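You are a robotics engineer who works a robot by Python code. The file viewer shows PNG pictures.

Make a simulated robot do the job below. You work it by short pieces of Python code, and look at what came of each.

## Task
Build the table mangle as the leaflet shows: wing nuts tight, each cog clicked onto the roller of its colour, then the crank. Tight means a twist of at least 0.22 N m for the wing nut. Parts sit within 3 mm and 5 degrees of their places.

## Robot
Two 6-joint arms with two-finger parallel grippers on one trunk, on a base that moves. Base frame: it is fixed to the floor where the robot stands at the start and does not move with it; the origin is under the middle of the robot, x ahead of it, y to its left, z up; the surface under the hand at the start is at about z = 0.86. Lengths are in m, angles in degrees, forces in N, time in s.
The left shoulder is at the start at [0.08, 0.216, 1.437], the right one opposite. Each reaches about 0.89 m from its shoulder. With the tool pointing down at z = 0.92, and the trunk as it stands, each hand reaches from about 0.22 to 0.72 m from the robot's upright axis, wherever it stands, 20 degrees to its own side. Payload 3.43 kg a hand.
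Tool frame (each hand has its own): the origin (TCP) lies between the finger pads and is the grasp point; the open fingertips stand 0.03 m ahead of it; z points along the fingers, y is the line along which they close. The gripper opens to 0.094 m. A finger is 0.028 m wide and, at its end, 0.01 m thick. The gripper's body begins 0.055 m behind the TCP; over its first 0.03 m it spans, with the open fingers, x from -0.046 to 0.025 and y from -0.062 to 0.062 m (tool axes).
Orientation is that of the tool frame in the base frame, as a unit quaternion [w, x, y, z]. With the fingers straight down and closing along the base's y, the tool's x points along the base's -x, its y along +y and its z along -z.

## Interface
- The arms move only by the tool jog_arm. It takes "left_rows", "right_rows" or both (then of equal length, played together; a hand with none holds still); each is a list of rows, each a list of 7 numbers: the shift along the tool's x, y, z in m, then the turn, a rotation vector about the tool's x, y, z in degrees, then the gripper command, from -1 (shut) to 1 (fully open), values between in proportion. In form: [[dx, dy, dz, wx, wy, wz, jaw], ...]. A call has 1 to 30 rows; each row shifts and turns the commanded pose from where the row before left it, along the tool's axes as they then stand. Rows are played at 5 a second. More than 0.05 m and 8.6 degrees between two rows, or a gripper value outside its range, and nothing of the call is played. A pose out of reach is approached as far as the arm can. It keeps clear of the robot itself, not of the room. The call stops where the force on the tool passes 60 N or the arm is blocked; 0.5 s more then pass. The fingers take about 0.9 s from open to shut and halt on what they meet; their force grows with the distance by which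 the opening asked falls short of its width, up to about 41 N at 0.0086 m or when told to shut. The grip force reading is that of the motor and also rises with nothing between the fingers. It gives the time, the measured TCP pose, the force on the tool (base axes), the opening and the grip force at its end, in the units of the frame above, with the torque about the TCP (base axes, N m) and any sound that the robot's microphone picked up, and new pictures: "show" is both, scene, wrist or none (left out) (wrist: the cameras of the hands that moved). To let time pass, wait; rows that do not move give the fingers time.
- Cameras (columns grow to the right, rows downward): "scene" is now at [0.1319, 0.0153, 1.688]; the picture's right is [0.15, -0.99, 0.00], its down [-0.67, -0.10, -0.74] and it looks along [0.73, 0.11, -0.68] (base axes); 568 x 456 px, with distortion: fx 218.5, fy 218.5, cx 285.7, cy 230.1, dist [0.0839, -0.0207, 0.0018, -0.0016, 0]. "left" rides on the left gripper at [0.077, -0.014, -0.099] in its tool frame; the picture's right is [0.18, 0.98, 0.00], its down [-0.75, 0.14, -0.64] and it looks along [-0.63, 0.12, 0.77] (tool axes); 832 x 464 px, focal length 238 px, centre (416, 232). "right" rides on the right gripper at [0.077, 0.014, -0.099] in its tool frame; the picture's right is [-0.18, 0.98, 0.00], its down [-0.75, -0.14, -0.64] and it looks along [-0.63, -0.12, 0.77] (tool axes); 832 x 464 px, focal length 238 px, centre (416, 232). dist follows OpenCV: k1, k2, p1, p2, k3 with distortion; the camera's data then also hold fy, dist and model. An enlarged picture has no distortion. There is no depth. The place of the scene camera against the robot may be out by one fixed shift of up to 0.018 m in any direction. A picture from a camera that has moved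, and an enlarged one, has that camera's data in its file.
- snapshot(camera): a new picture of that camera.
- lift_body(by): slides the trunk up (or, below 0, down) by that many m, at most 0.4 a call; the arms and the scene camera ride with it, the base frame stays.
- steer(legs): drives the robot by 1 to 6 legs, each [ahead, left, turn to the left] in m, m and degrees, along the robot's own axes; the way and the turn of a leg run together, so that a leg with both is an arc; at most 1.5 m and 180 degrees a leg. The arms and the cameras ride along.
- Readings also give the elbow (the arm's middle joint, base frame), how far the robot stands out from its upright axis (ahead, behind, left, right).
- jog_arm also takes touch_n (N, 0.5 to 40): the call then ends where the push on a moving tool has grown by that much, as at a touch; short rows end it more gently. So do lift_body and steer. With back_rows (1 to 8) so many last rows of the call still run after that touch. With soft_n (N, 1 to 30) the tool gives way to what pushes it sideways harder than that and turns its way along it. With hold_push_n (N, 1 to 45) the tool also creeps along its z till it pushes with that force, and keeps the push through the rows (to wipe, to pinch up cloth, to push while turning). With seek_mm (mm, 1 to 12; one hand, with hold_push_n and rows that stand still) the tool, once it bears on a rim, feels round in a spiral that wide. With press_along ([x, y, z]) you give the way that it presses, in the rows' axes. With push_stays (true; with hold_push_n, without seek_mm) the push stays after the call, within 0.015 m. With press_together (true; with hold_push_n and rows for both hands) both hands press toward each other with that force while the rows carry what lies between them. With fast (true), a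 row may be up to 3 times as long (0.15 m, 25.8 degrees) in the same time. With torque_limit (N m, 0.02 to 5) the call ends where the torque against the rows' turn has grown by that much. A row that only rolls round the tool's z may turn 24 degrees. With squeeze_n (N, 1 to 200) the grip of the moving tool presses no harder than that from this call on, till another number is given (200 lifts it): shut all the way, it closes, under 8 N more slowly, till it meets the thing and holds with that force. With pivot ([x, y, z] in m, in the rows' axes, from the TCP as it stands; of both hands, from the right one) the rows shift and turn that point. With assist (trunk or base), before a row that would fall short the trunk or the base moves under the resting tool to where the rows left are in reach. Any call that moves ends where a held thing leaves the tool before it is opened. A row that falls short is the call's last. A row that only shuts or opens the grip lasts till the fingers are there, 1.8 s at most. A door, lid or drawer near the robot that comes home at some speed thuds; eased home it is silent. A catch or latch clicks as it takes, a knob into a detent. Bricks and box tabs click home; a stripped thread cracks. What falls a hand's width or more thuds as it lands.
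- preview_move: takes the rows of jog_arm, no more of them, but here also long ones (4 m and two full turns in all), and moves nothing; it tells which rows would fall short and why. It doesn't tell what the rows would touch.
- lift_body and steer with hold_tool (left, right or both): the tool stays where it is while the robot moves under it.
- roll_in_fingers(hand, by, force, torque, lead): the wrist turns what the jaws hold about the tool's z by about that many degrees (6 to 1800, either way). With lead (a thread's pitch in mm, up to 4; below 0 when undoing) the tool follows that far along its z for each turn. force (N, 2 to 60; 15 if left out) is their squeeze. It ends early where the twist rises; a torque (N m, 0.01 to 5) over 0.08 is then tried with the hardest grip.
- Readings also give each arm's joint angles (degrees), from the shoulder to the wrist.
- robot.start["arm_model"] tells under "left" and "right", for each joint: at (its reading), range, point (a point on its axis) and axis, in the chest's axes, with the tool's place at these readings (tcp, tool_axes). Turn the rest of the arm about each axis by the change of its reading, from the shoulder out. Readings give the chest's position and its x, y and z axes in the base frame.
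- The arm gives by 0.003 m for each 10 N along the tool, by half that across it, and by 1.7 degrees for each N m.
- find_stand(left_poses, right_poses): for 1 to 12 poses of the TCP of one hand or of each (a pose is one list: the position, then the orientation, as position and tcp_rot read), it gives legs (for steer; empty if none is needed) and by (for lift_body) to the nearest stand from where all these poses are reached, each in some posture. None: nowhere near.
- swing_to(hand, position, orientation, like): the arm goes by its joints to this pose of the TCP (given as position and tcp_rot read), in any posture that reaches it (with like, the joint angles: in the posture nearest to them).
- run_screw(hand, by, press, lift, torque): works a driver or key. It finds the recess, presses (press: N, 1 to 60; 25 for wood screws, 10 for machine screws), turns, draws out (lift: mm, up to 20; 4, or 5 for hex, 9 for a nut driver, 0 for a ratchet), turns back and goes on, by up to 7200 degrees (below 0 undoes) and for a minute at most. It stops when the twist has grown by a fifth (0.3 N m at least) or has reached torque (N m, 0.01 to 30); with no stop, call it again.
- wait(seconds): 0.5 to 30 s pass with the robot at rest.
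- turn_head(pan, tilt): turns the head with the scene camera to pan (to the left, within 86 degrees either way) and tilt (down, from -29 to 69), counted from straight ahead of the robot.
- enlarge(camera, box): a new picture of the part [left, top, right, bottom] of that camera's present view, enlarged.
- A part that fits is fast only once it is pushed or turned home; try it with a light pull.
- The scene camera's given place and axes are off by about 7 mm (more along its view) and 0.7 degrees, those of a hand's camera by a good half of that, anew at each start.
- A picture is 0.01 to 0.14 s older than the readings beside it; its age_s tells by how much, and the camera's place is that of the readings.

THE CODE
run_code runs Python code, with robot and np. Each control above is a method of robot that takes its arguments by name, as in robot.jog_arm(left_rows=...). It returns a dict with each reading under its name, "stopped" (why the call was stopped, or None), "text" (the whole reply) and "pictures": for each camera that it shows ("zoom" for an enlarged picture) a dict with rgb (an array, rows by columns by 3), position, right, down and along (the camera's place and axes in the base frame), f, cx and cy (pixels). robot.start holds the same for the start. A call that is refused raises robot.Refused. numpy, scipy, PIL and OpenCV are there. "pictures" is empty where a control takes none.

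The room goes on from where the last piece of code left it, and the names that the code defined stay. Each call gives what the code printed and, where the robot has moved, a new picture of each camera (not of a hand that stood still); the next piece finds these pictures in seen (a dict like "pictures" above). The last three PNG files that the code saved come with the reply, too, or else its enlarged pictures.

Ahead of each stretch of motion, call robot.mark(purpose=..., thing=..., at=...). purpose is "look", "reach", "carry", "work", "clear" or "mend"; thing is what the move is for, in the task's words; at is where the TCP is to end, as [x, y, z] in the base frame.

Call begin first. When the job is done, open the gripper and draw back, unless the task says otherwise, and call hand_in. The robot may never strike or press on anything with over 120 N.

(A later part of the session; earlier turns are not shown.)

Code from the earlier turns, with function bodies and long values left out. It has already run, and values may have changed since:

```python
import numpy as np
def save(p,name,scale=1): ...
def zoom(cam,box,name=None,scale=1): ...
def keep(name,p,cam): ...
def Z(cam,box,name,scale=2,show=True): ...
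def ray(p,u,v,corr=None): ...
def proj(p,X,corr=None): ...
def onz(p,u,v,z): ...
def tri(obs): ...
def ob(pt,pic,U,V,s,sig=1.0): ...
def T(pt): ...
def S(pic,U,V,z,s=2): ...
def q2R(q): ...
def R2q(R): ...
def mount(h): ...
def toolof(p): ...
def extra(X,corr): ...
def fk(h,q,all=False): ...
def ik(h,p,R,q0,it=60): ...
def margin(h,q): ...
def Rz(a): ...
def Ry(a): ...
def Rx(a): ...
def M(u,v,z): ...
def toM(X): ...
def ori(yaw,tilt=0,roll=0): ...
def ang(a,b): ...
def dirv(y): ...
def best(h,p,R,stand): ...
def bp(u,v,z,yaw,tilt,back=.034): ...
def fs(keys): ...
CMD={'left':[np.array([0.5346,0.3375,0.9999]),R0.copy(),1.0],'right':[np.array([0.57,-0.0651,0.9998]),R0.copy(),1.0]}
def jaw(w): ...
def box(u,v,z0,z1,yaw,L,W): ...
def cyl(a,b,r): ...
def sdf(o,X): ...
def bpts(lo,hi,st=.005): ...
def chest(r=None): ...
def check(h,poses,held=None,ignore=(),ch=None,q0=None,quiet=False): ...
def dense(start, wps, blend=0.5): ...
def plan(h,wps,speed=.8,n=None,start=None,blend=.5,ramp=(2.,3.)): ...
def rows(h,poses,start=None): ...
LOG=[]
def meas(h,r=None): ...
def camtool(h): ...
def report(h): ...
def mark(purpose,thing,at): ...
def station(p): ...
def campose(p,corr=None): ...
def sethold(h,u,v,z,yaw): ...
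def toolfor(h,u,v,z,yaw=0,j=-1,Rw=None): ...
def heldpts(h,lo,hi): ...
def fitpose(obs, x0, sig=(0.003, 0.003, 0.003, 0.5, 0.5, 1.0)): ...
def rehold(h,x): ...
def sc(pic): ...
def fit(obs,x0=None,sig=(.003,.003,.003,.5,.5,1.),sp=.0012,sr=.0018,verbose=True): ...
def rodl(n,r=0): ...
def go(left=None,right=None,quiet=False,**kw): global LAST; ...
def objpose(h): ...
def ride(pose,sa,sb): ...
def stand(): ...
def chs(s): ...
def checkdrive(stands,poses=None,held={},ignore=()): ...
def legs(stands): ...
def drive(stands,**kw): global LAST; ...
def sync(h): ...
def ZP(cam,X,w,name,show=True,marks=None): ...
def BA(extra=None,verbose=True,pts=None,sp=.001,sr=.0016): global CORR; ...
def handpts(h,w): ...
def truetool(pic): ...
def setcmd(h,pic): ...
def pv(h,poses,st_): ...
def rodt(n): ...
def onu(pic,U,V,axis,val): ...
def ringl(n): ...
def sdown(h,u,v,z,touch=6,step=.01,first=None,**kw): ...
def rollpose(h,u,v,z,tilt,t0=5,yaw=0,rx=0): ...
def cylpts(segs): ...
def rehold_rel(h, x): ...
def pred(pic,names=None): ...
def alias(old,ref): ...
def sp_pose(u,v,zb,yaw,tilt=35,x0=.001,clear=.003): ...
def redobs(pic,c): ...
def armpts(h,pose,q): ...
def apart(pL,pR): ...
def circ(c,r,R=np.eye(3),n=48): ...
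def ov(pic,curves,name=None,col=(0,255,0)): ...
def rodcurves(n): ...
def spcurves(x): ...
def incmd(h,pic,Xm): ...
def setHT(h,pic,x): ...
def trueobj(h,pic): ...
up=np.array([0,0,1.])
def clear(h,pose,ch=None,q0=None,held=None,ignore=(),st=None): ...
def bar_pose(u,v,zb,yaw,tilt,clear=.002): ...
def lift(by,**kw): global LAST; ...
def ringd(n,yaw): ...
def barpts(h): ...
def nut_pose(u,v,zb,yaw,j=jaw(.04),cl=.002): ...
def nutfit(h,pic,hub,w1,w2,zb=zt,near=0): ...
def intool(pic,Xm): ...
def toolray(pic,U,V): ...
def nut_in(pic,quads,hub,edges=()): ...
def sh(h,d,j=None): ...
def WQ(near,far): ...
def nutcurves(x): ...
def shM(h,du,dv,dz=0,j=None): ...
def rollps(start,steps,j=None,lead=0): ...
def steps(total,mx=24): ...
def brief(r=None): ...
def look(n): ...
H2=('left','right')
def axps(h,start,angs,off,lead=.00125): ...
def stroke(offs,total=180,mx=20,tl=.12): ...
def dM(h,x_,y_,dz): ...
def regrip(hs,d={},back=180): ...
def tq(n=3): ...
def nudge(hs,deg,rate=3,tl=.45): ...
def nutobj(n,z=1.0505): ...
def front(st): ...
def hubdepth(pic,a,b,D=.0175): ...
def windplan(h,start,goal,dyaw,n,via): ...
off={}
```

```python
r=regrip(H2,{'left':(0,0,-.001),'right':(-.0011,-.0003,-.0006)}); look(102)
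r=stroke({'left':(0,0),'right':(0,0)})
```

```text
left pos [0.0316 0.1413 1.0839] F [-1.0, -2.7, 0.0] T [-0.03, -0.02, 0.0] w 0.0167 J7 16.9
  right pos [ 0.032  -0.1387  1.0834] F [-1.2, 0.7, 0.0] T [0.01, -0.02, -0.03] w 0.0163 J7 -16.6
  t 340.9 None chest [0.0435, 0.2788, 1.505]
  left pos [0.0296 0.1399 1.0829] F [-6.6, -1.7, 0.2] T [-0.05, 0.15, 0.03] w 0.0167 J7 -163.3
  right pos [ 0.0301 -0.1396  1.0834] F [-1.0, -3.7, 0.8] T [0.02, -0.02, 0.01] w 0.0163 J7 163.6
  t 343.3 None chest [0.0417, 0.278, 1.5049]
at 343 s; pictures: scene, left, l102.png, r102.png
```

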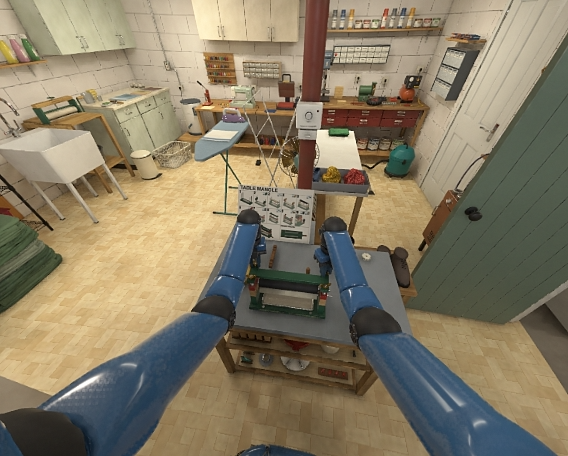

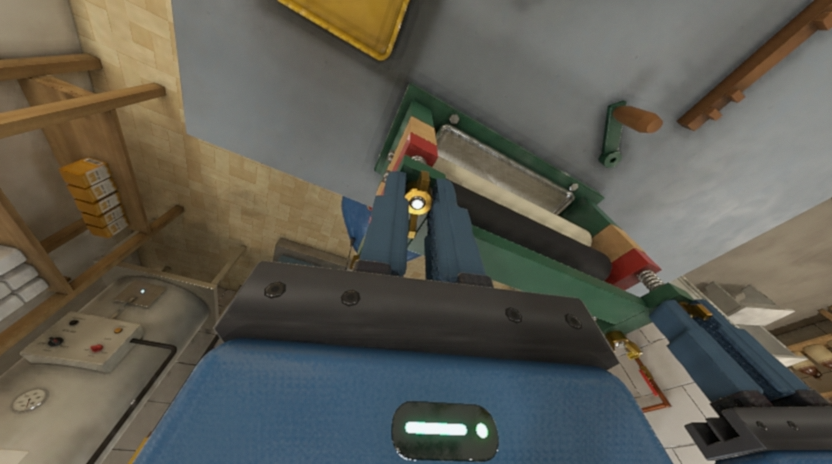

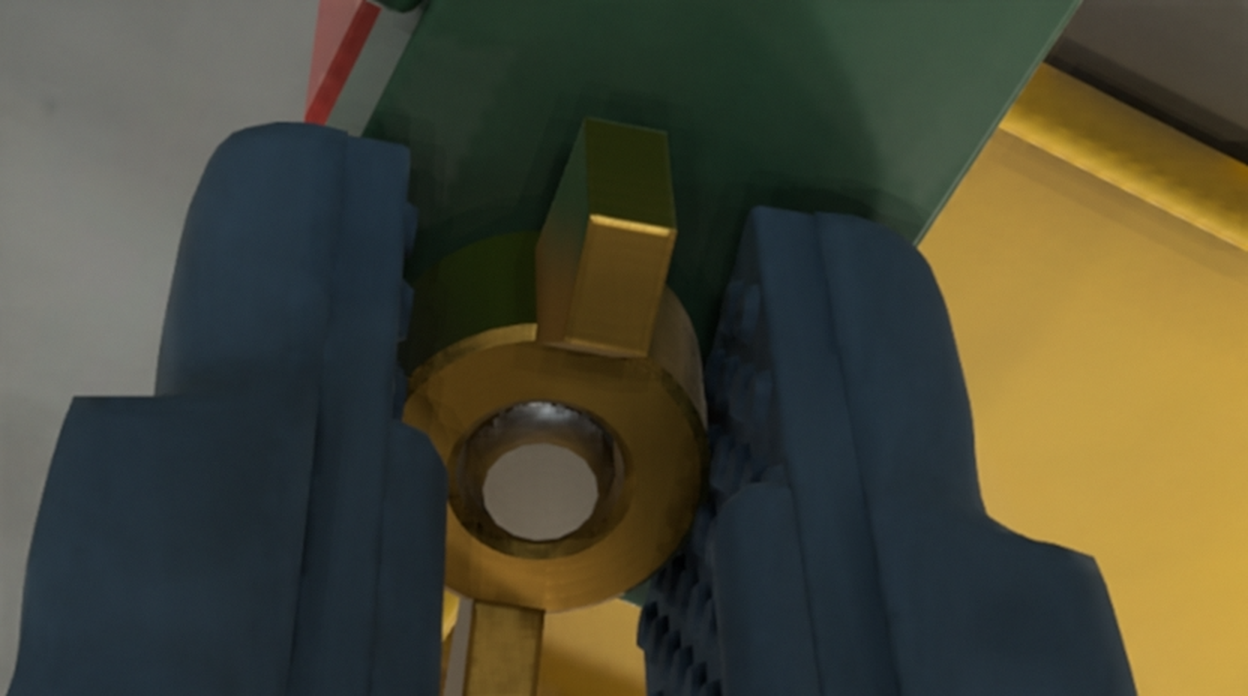

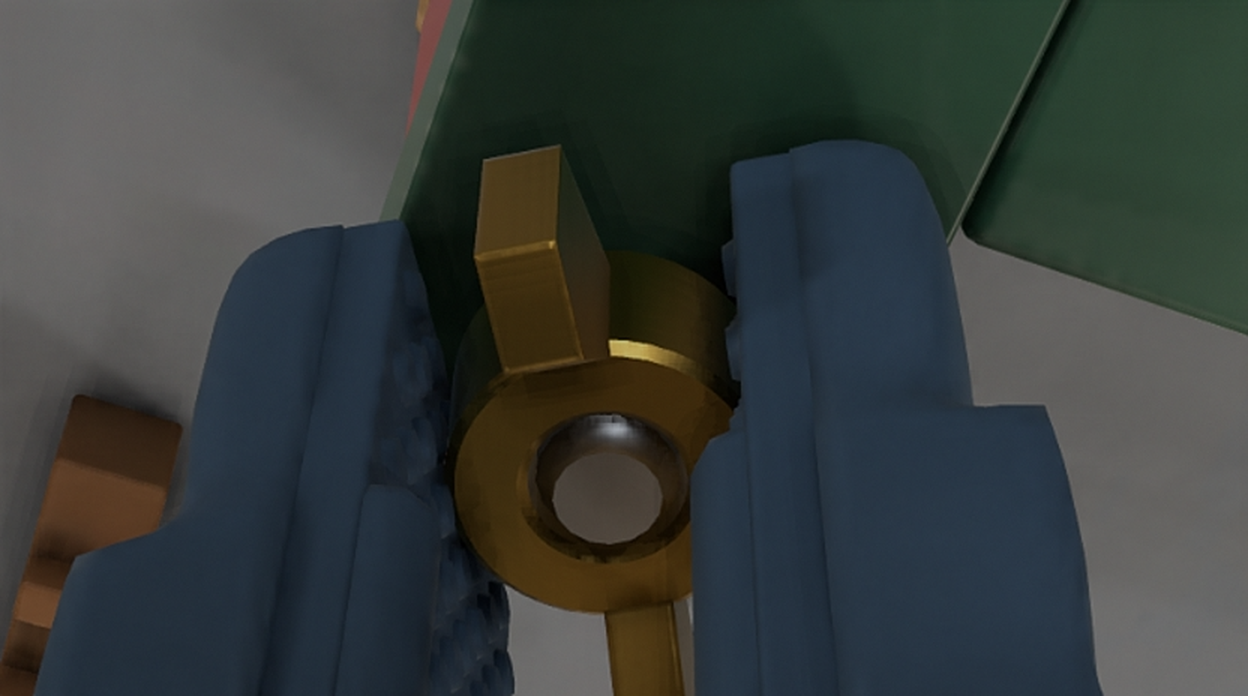

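```python
r=regrip(H2,{'left':(-.0006,-.0004,0),'right':(0,-.0004,0)})
r=stroke({'left':(0,0),'right':(0,0)}); look(103)
```

```text
left pos [0.0317 0.1397 1.0838] F [1.9, -0.8, 0.8] T [-0.01, -0.01, 0.01] w 0.0167 J7 17.0
  right pos [ 0.0316 -0.139   1.0817] F [-0.3, 0.2, -1.5] T [0.01, -0.03, 0.0] w 0.0163 J7 -16.6
  t 348.6 None chest [0.0435, 0.2786, 1.5054]
  left pos [0.0292 0.1404 1.0835] F [-2.9, -1.1, -0.5] T [-0.02, -0.01, 0.05] w 0.0167 J7 -163.2
  right pos [ 0.0302 -0.1399  1.081 ] F [-7.3, 0.3, 0.2] T [0.01, 0.12, 0.05] w 0.0163 J7 163.5
  t 351.1 None chest [0.0412, 0.2789, 1.5046]
at 351 s; pictures: scene, l103.png, r103.png
```

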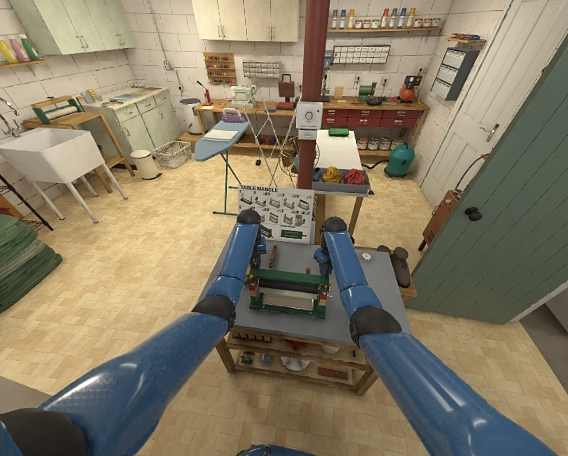

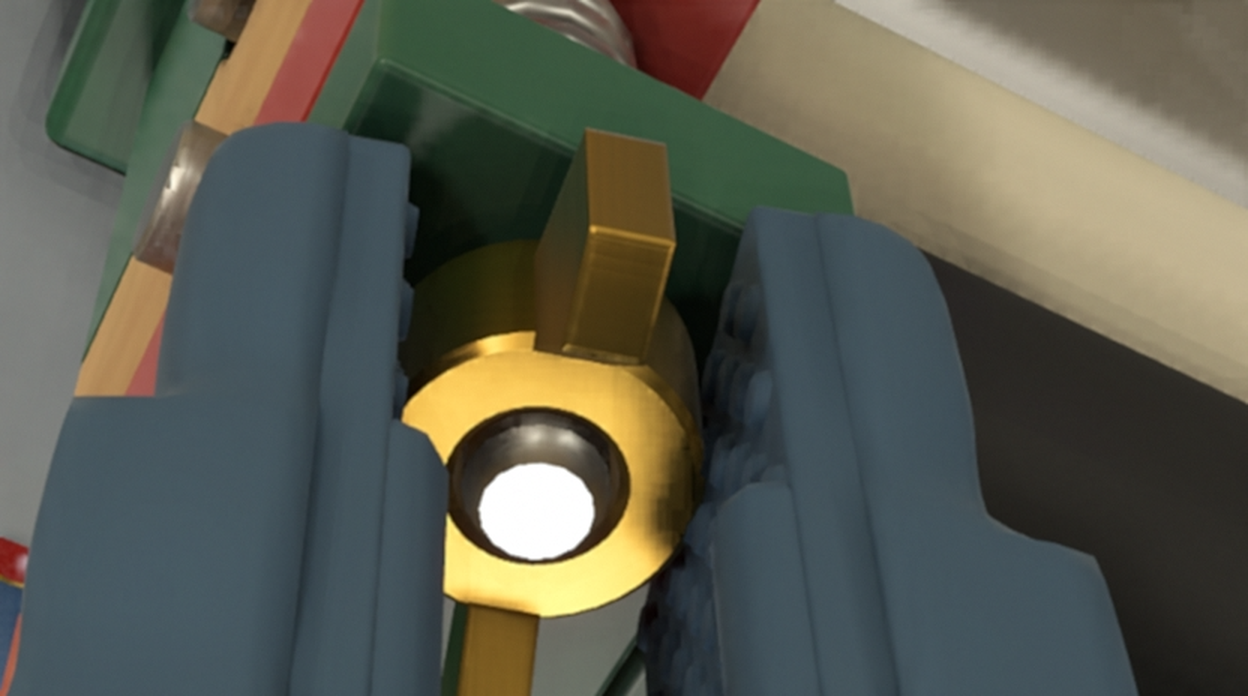

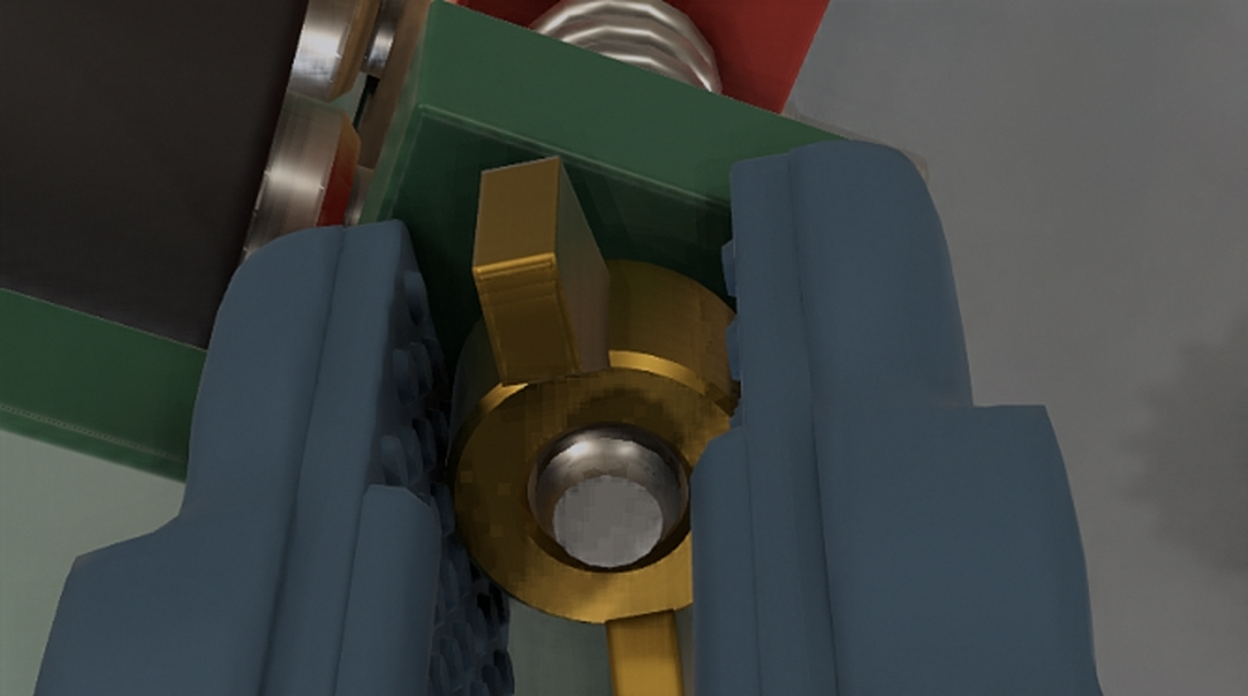

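```python
r=regrip(H2,{'left':(.0002,0,0),'right':(-.0003,0,0)})
r=stroke({'left':(-.0003,0),'right':(-.0003,0)},mx=16); look(104)
```

```text
left pos [0.0317 0.1407 1.0833] F [-0.6, -0.4, 0.8] T [-0.02, 0.03, 0.02] w 0.0167 J7 16.7
  right pos [ 0.0326 -0.1381  1.0821] F [0.5, 0.8, 0.1] T [0.0, 0.01, 0.01] w 0.0163 J7 -16.9
  t 356.1 None chest [0.0436, 0.2799, 1.5044]
  left pos [0.0293 0.14   1.0822] F [-4.5, -1.9, 0.2] T [-0.05, -0.03, 0.05] w 0.0167 J7 -163.1
  right pos [ 0.0297 -0.1406  1.0829] F [-5.1, -0.7, 1.2] T [0.04, 0.2, 0.05] w 0.0163 J7 163.4
  t 359.0 None chest [0.0401, 0.2794, 1.5044]
at 359 s; pictures: scene, l104.png, r104.png
```

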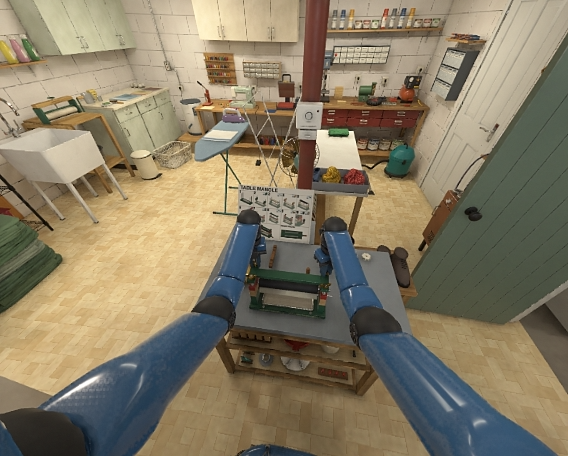

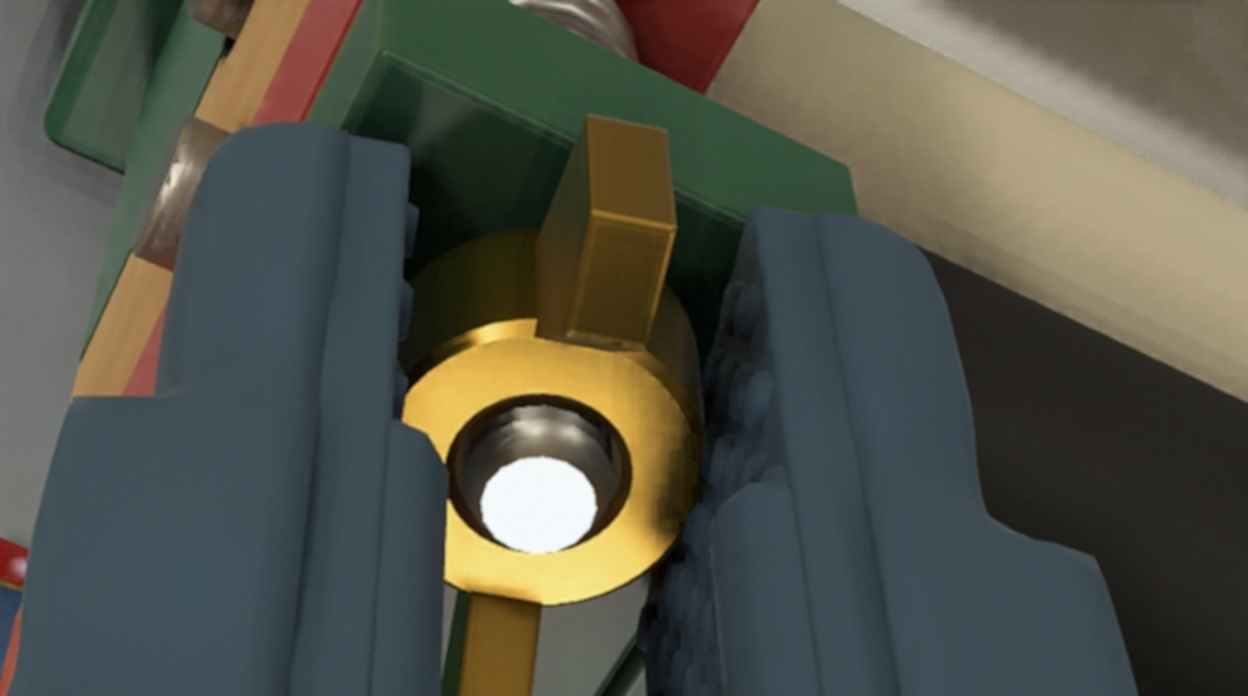

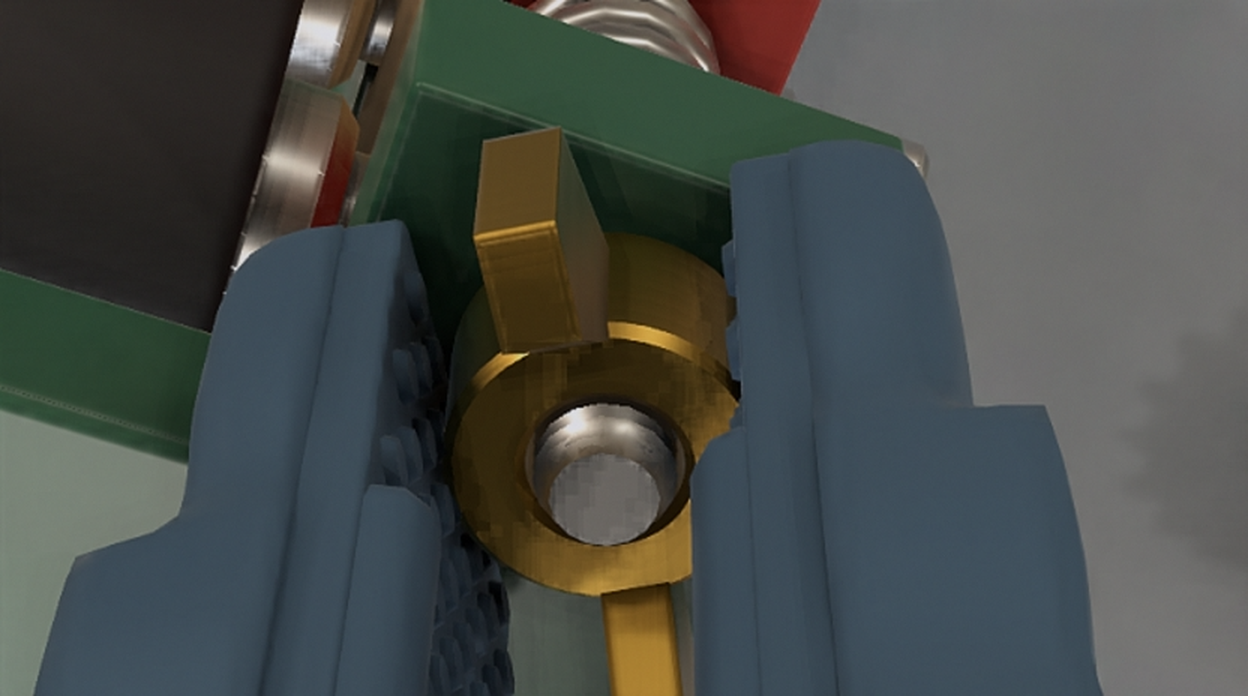

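```python
r=regrip(H2,{'left':(-.001,-.0003,0),'right':(-.0013,-.0003,0)})
r=stroke({'left':(0,0),'right':(0,0)},total=150,mx=8,tl=.12); look(105)
```

```text
left pos [0.0323 0.1409 1.082 ] F [1.8, -0.5, 1.9] T [0.03, -0.01, 0.01] w 0.0167 J7 16.9
  right pos [ 0.0307 -0.1391  1.081 ] F [1.2, -0.6, -0.8] T [0.01, -0.01, -0.01] w 0.0163 J7 -16.9
  t 364.8 None chest [0.0444, 0.279, 1.5048]
['stopped in row 9 (right hand): the torque grew by the amount asked; the commanded pose is now the measured one']
  left pos [0.032  0.1401 1.082 ] F [0.8, -2.1, 1.2] T [-0.03, 0.04, -0.03] w 0.0167 J7 -44.1
  right pos [ 0.0307 -0.1395  1.0808] F [-1.6, 0.3, 1.3] T [-0.02, -0.05, -0.12] w 0.0163 J7 44.3
  t 367.3 stopped in row 9 (right hand): the torque grew by the amount asked; the commanded pose is now the measured one chest [0.0416, 0.2783, 1.5054]
at 367 s; pictures: scene, right, left, l105.png, r105.png
```

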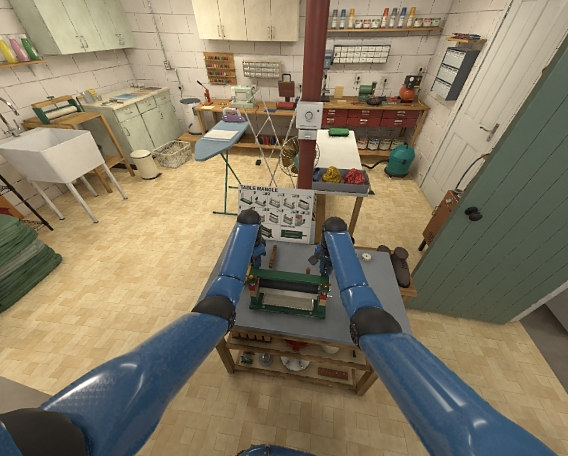

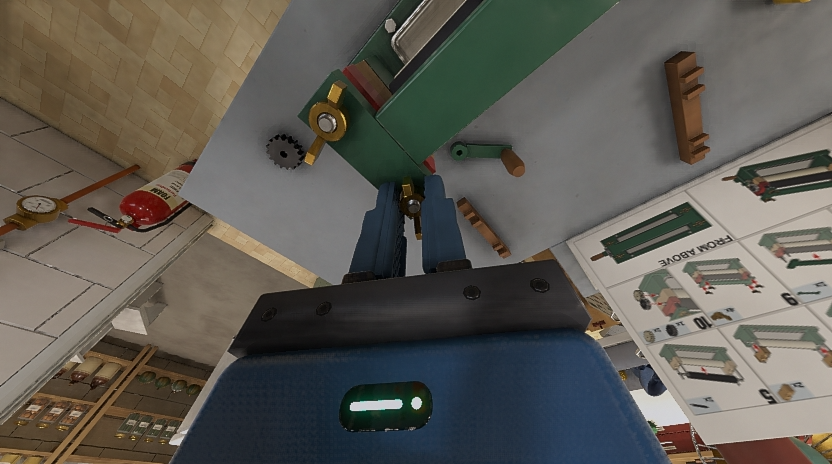

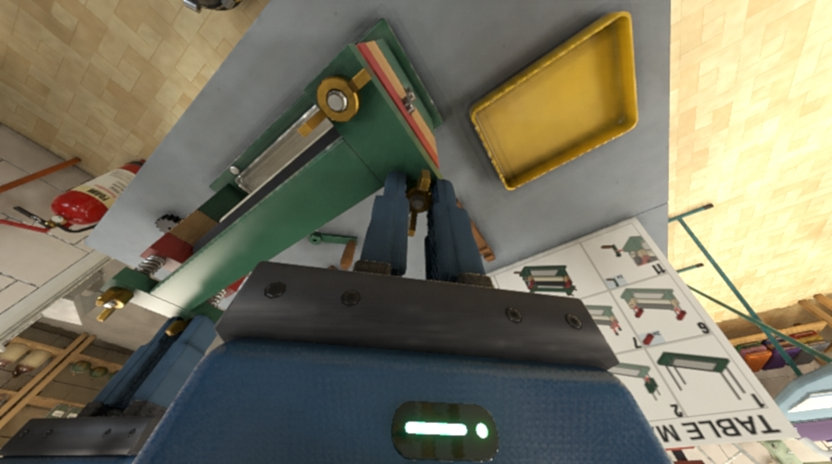

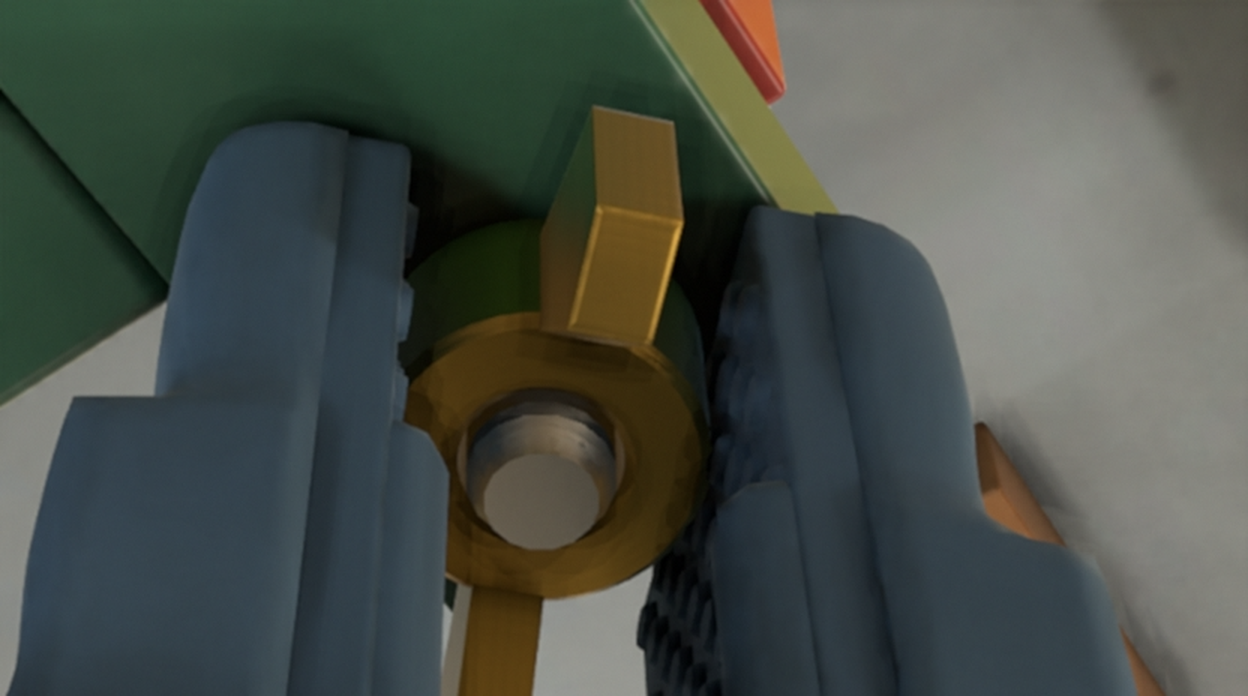

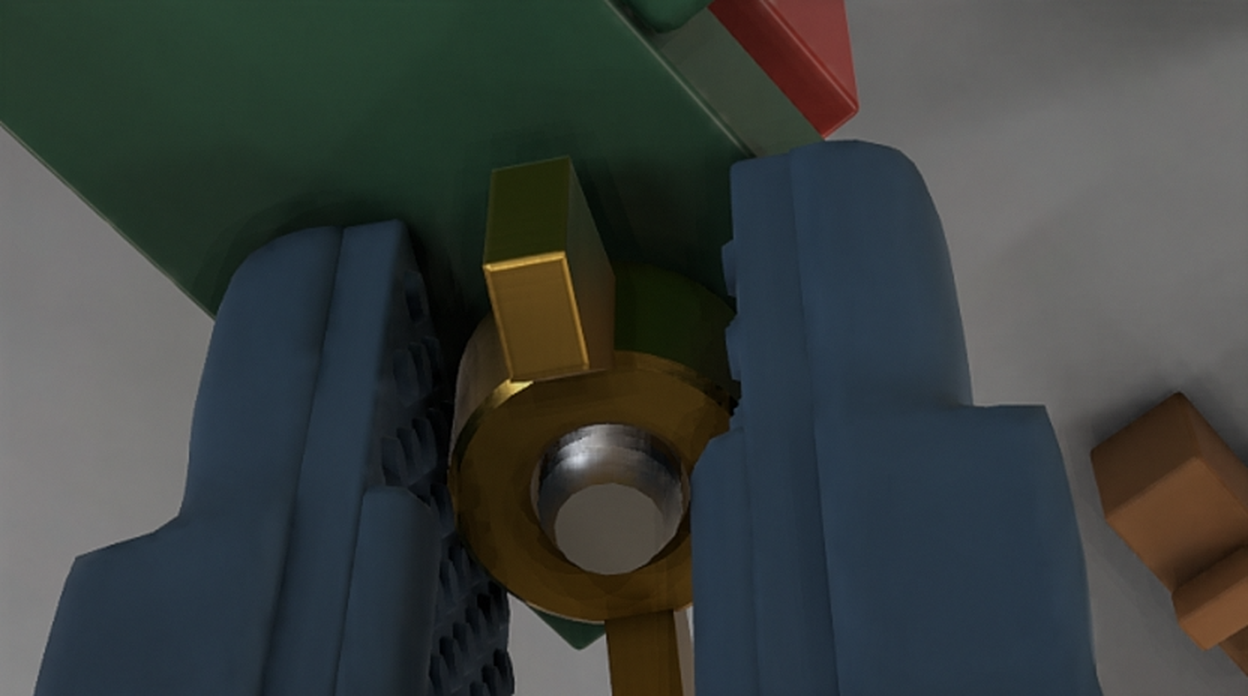

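```python
idx=[i for i,t in enumerate(LOG) if 'torque grew' in t]; print(idx,len(LOG))
for i in range(idx[0]-1,idx[0]+7):
    L=LOG[i].split('\n'); print(i,[l for l in L if 'torque' in l or 'joint angles' in l or l.startswith('time')])
```

```text
[90, 93, 112] 113
89 ['time: 286.0', 'left_torque: [-0.02, 0.0, 0.0]', 'left_joint angles: [-0.3, 39.7, 0.0, 64.2, -0.1, -104.3, 19.6]', 'right_torque: [-0.01, -0.01, -0.02]', 'right_joint angles: [-14.4, 43.4, 0.0, 57.2, 0.1, -100.6, -18.9]']
90 ['time: 289.9', 'left_torque: [-0.04, -0.01, -0.08]', 'left_joint angles: [-0.4, 39.5, 0.0, 64.5, -0.2, -104.0, -60.1]', 'right_torque: [0.0, -0.03, -0.12]', 'right_joint angles: [-14.4, 43.4, 0.0, 57.0, 0.0, -100.4, 61.2]', 'stopped in row 13 (left hand): the torque grew by the amount asked; the commanded pose is now the measured one']
91 ['time: 290.6', 'left_torque: [-0.01, -0.02, 0.18]', 'left_joint angles: [-0.4, 39.4, 0.0, 64.7, -0.2, -104.0, -64.5]', 'right_torque: [0.0, 0.04, 0.15]', 'right_joint angles: [-14.4, 43.4, 0.0, 57.1, 0.0, -100.4, 65.3]']
92 ['time: 292.6', 'left_torque: [0.03, 0.07, 0.12]', 'left_joint angles: [-0.3, 39.6, 0.0, 64.4, -0.1, -104.1, -76.7]', 'right_torque: [0.05, -0.14, 0.04]', 'right_joint angles: [-14.4, 43.5, 0.0, 57.0, 0.0, -100.4, 77.7]']
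93 ['time: 296.8', 'left_torque: [0.13, -0.1, -0.12]', 'left_joint angles: [-0.4, 39.4, 0.0, 64.7, -0.2, -103.9, -102.7]', 'right_torque: [-0.01, 0.26, -0.06]', 'right_joint angles: [-14.4, 43.7, 0.0, 56.6, -0.1, -100.4, 103.9]', 'stopped in row 10 (left hand): the torque grew by the amount asked; the commanded pose is now the measured one']
94 ['time: 297.4', 'left_torque: [0.11, -0.08, 0.3]', 'left_joint angles: [-0.3, 39.2, 0.0, 65.0, -0.2, -103.9, -105.7]', 'right_torque: [-0.15, -0.07, 0.36]', 'right_joint angles: [-14.5, 43.7, 0.0, 56.6, -0.1, -100.4, 106.8]']
95 ['time: 298.9', 'left_torque: [-0.12, 0.06, 0.42]', 'left_joint angles: [-0.2, 39.1, 0.0, 65.2, 0.0, -103.9, -112.0]', 'right_torque: [0.14, 0.02, 0.37]', 'right_joint angles: [-14.5, 43.8, 0.0, 56.4, -0.2, -100.5, 111.5]']
96 ['time: 303.6', 'left_torque: [0.01, 0.01, -0.01]', 'left_joint angles: [-22.1, 49.8, 0.0, 50.4, 0.0, -100.4, -138.0]', 'right_torque: [0.02, 0.01, -0.01]', 'right_joint angles: [34.6, 48.9, 0.0, 52.1, 0.1, -101.1, 37.8]']
at 367 s; pictures: none, as the robot has not moved
```

```python
r=nudge(H2,{'left':52,'right':48},rate=4,tl=.52); print(r['stopped']); look(106)
```

```text
{'left': 52, 'right': 48} [('left', -96.4, -0.04, [-5.1, -0.5, 2.4]), ('right', 92.2, 0.05, [0.3, -1.3, 0.4])] 370.3
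None
at 370 s; pictures: scene, right, left, l106.png, r106.png
```

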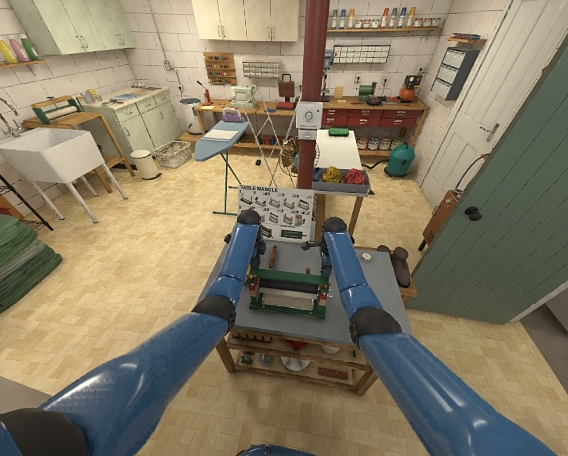

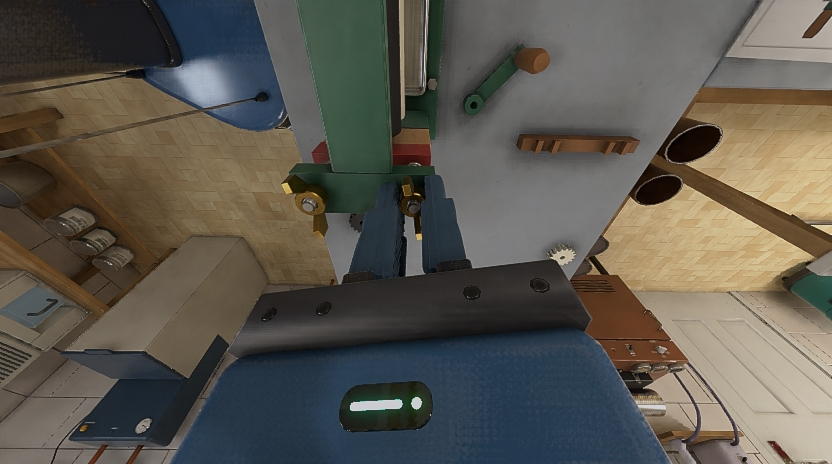

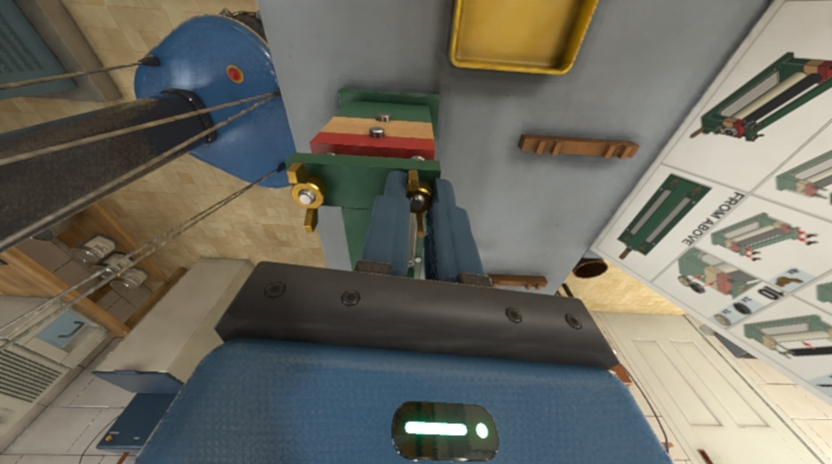

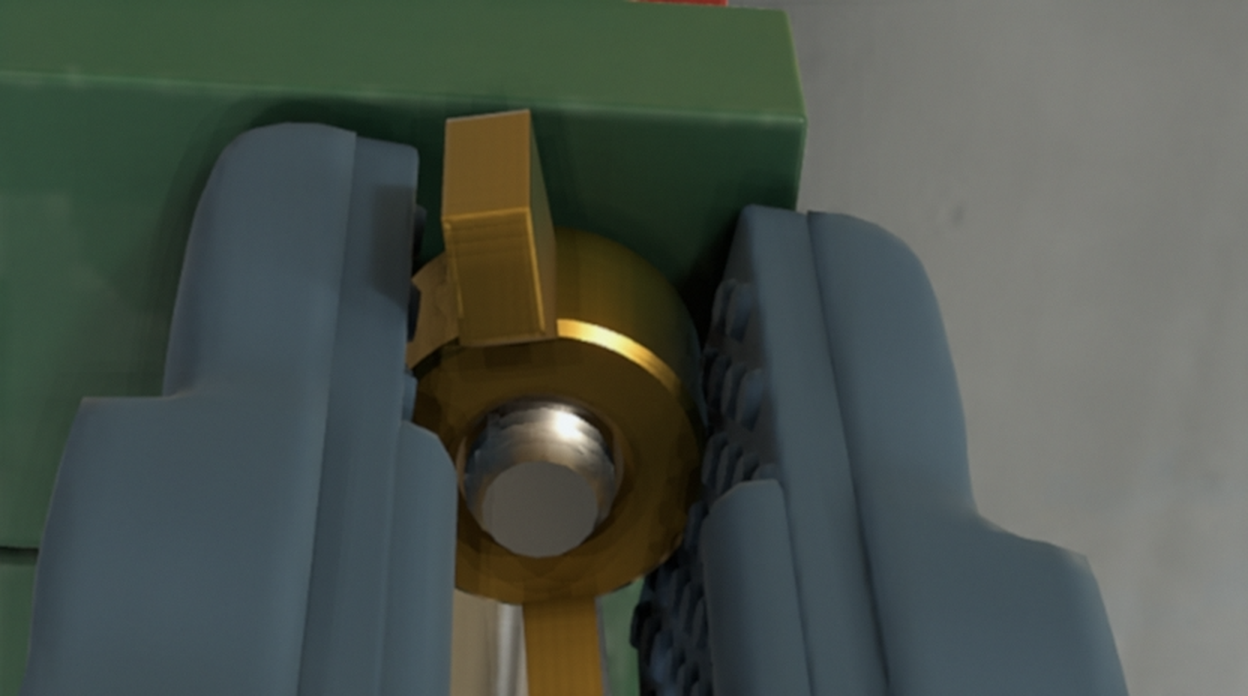

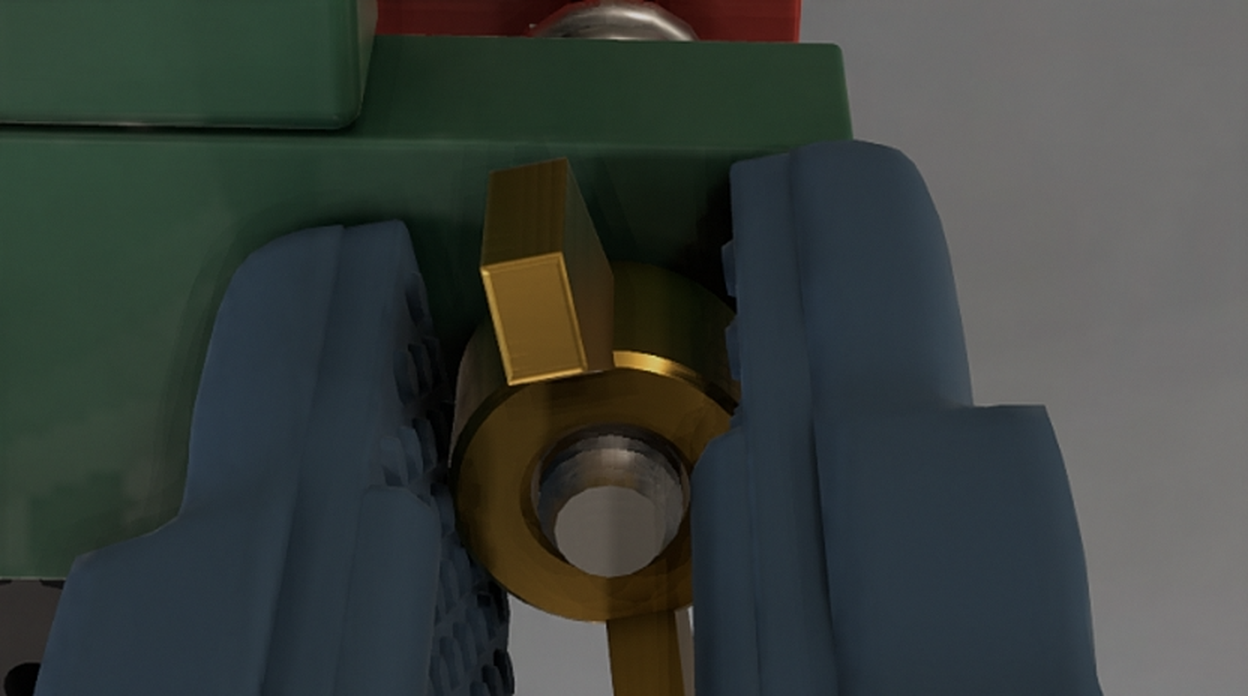

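```python
r=nudge(['right'],66,rate=4,tl=.25); print(r['stopped']); look(107)
```

```text
['stopped in row 11 (right hand): the torque grew by the amount asked; the commanded pose is now the measured one']
66 [('right', 128.9, -0.26, [-0.1, 0.5, 1.4])] 373.6
stopped in row 11 (right hand): the torque grew by the amount asked; the commanded pose is now the measured one
at 374 s; pictures: scene, right, l107.png, r107.png
```

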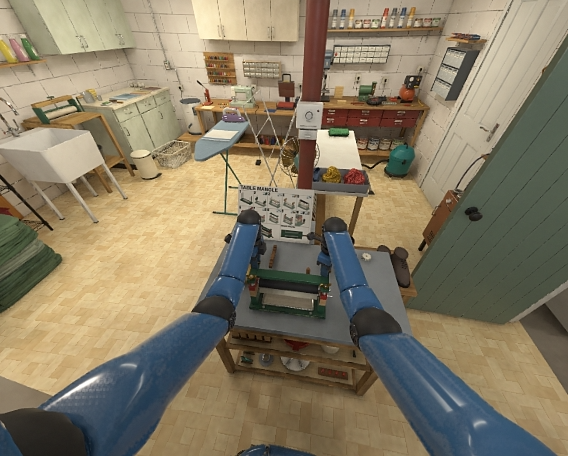

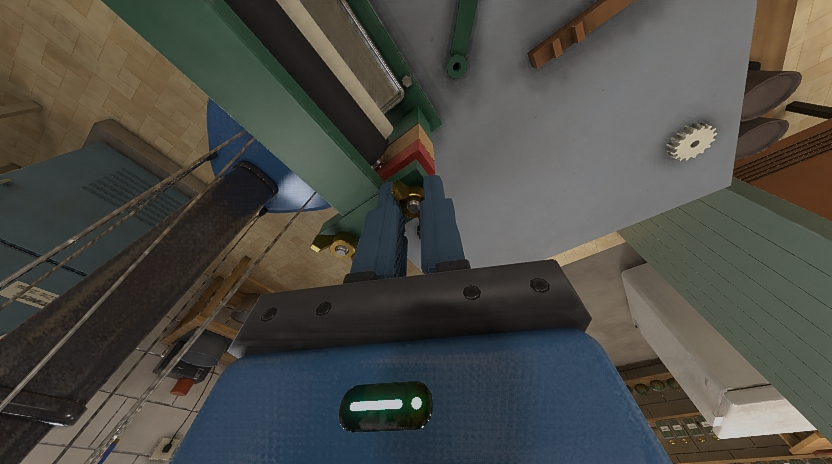

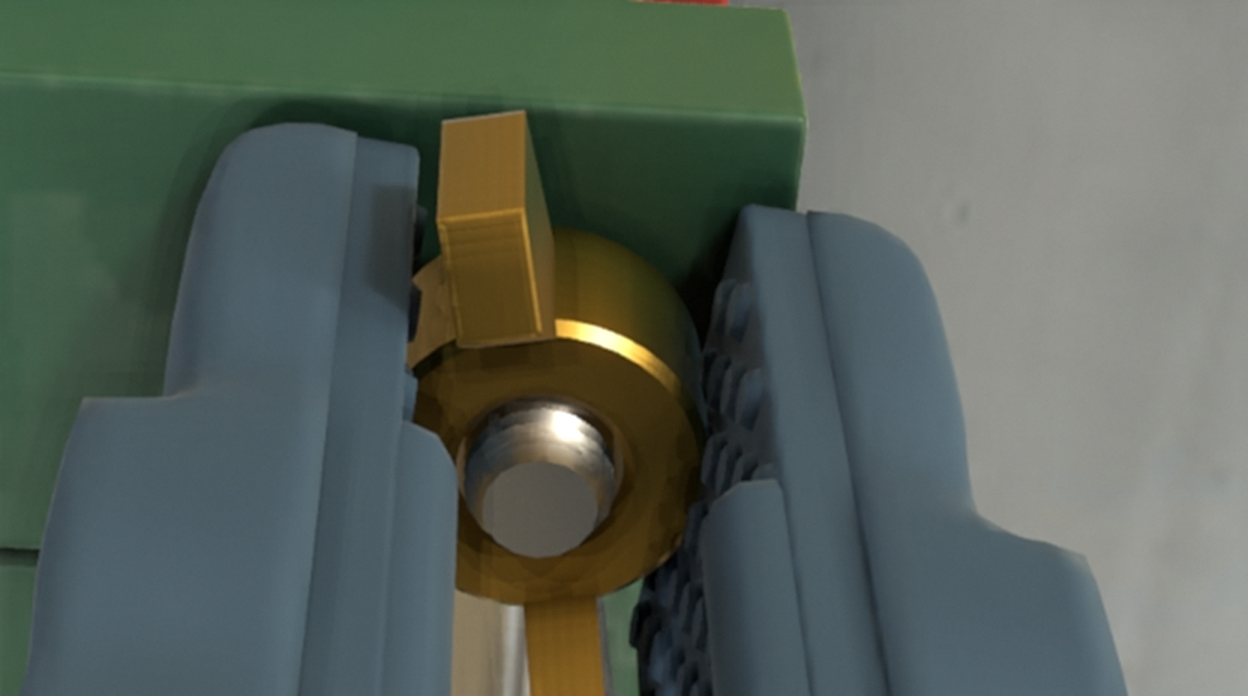

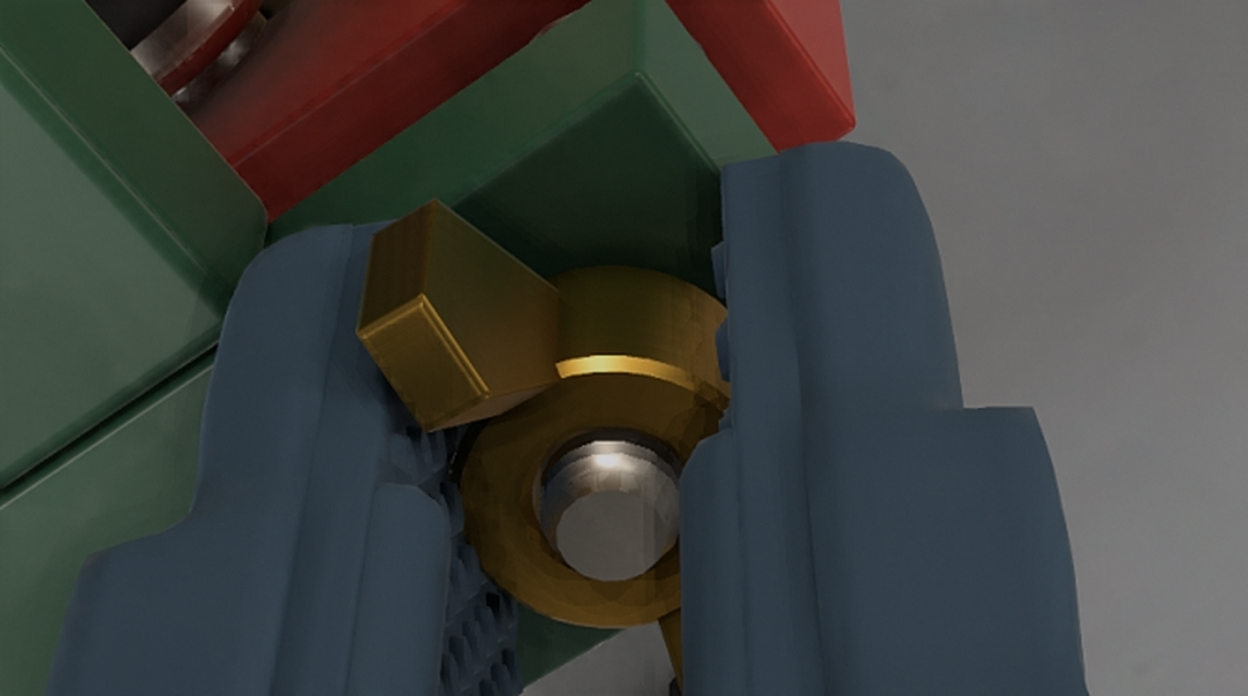

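```python
r=go(left=axps('left',CMD['left'],[4,4,3,2],(0,0)),right=axps('right',CMD['right'],[3,2,2,1.5],(0,0)),quiet=True); brief(); look(108)
```

```text
left pos [0.031  0.1383 1.0817] F [-0.1, 0.9, 0.6] T [-0.21, 0.15, 0.46] w 0.0156 J7 -108.6
  right pos [ 0.0304 -0.1393  1.0808] F [-0.6, 0.4, 1.9] T [-0.15, -0.18, 0.49] w 0.0158 J7 136.1
  t 374.9 None chest [0.0416, 0.2786, 1.5054]
at 375 s; pictures: scene, right, left, l108.png, r108.png
```

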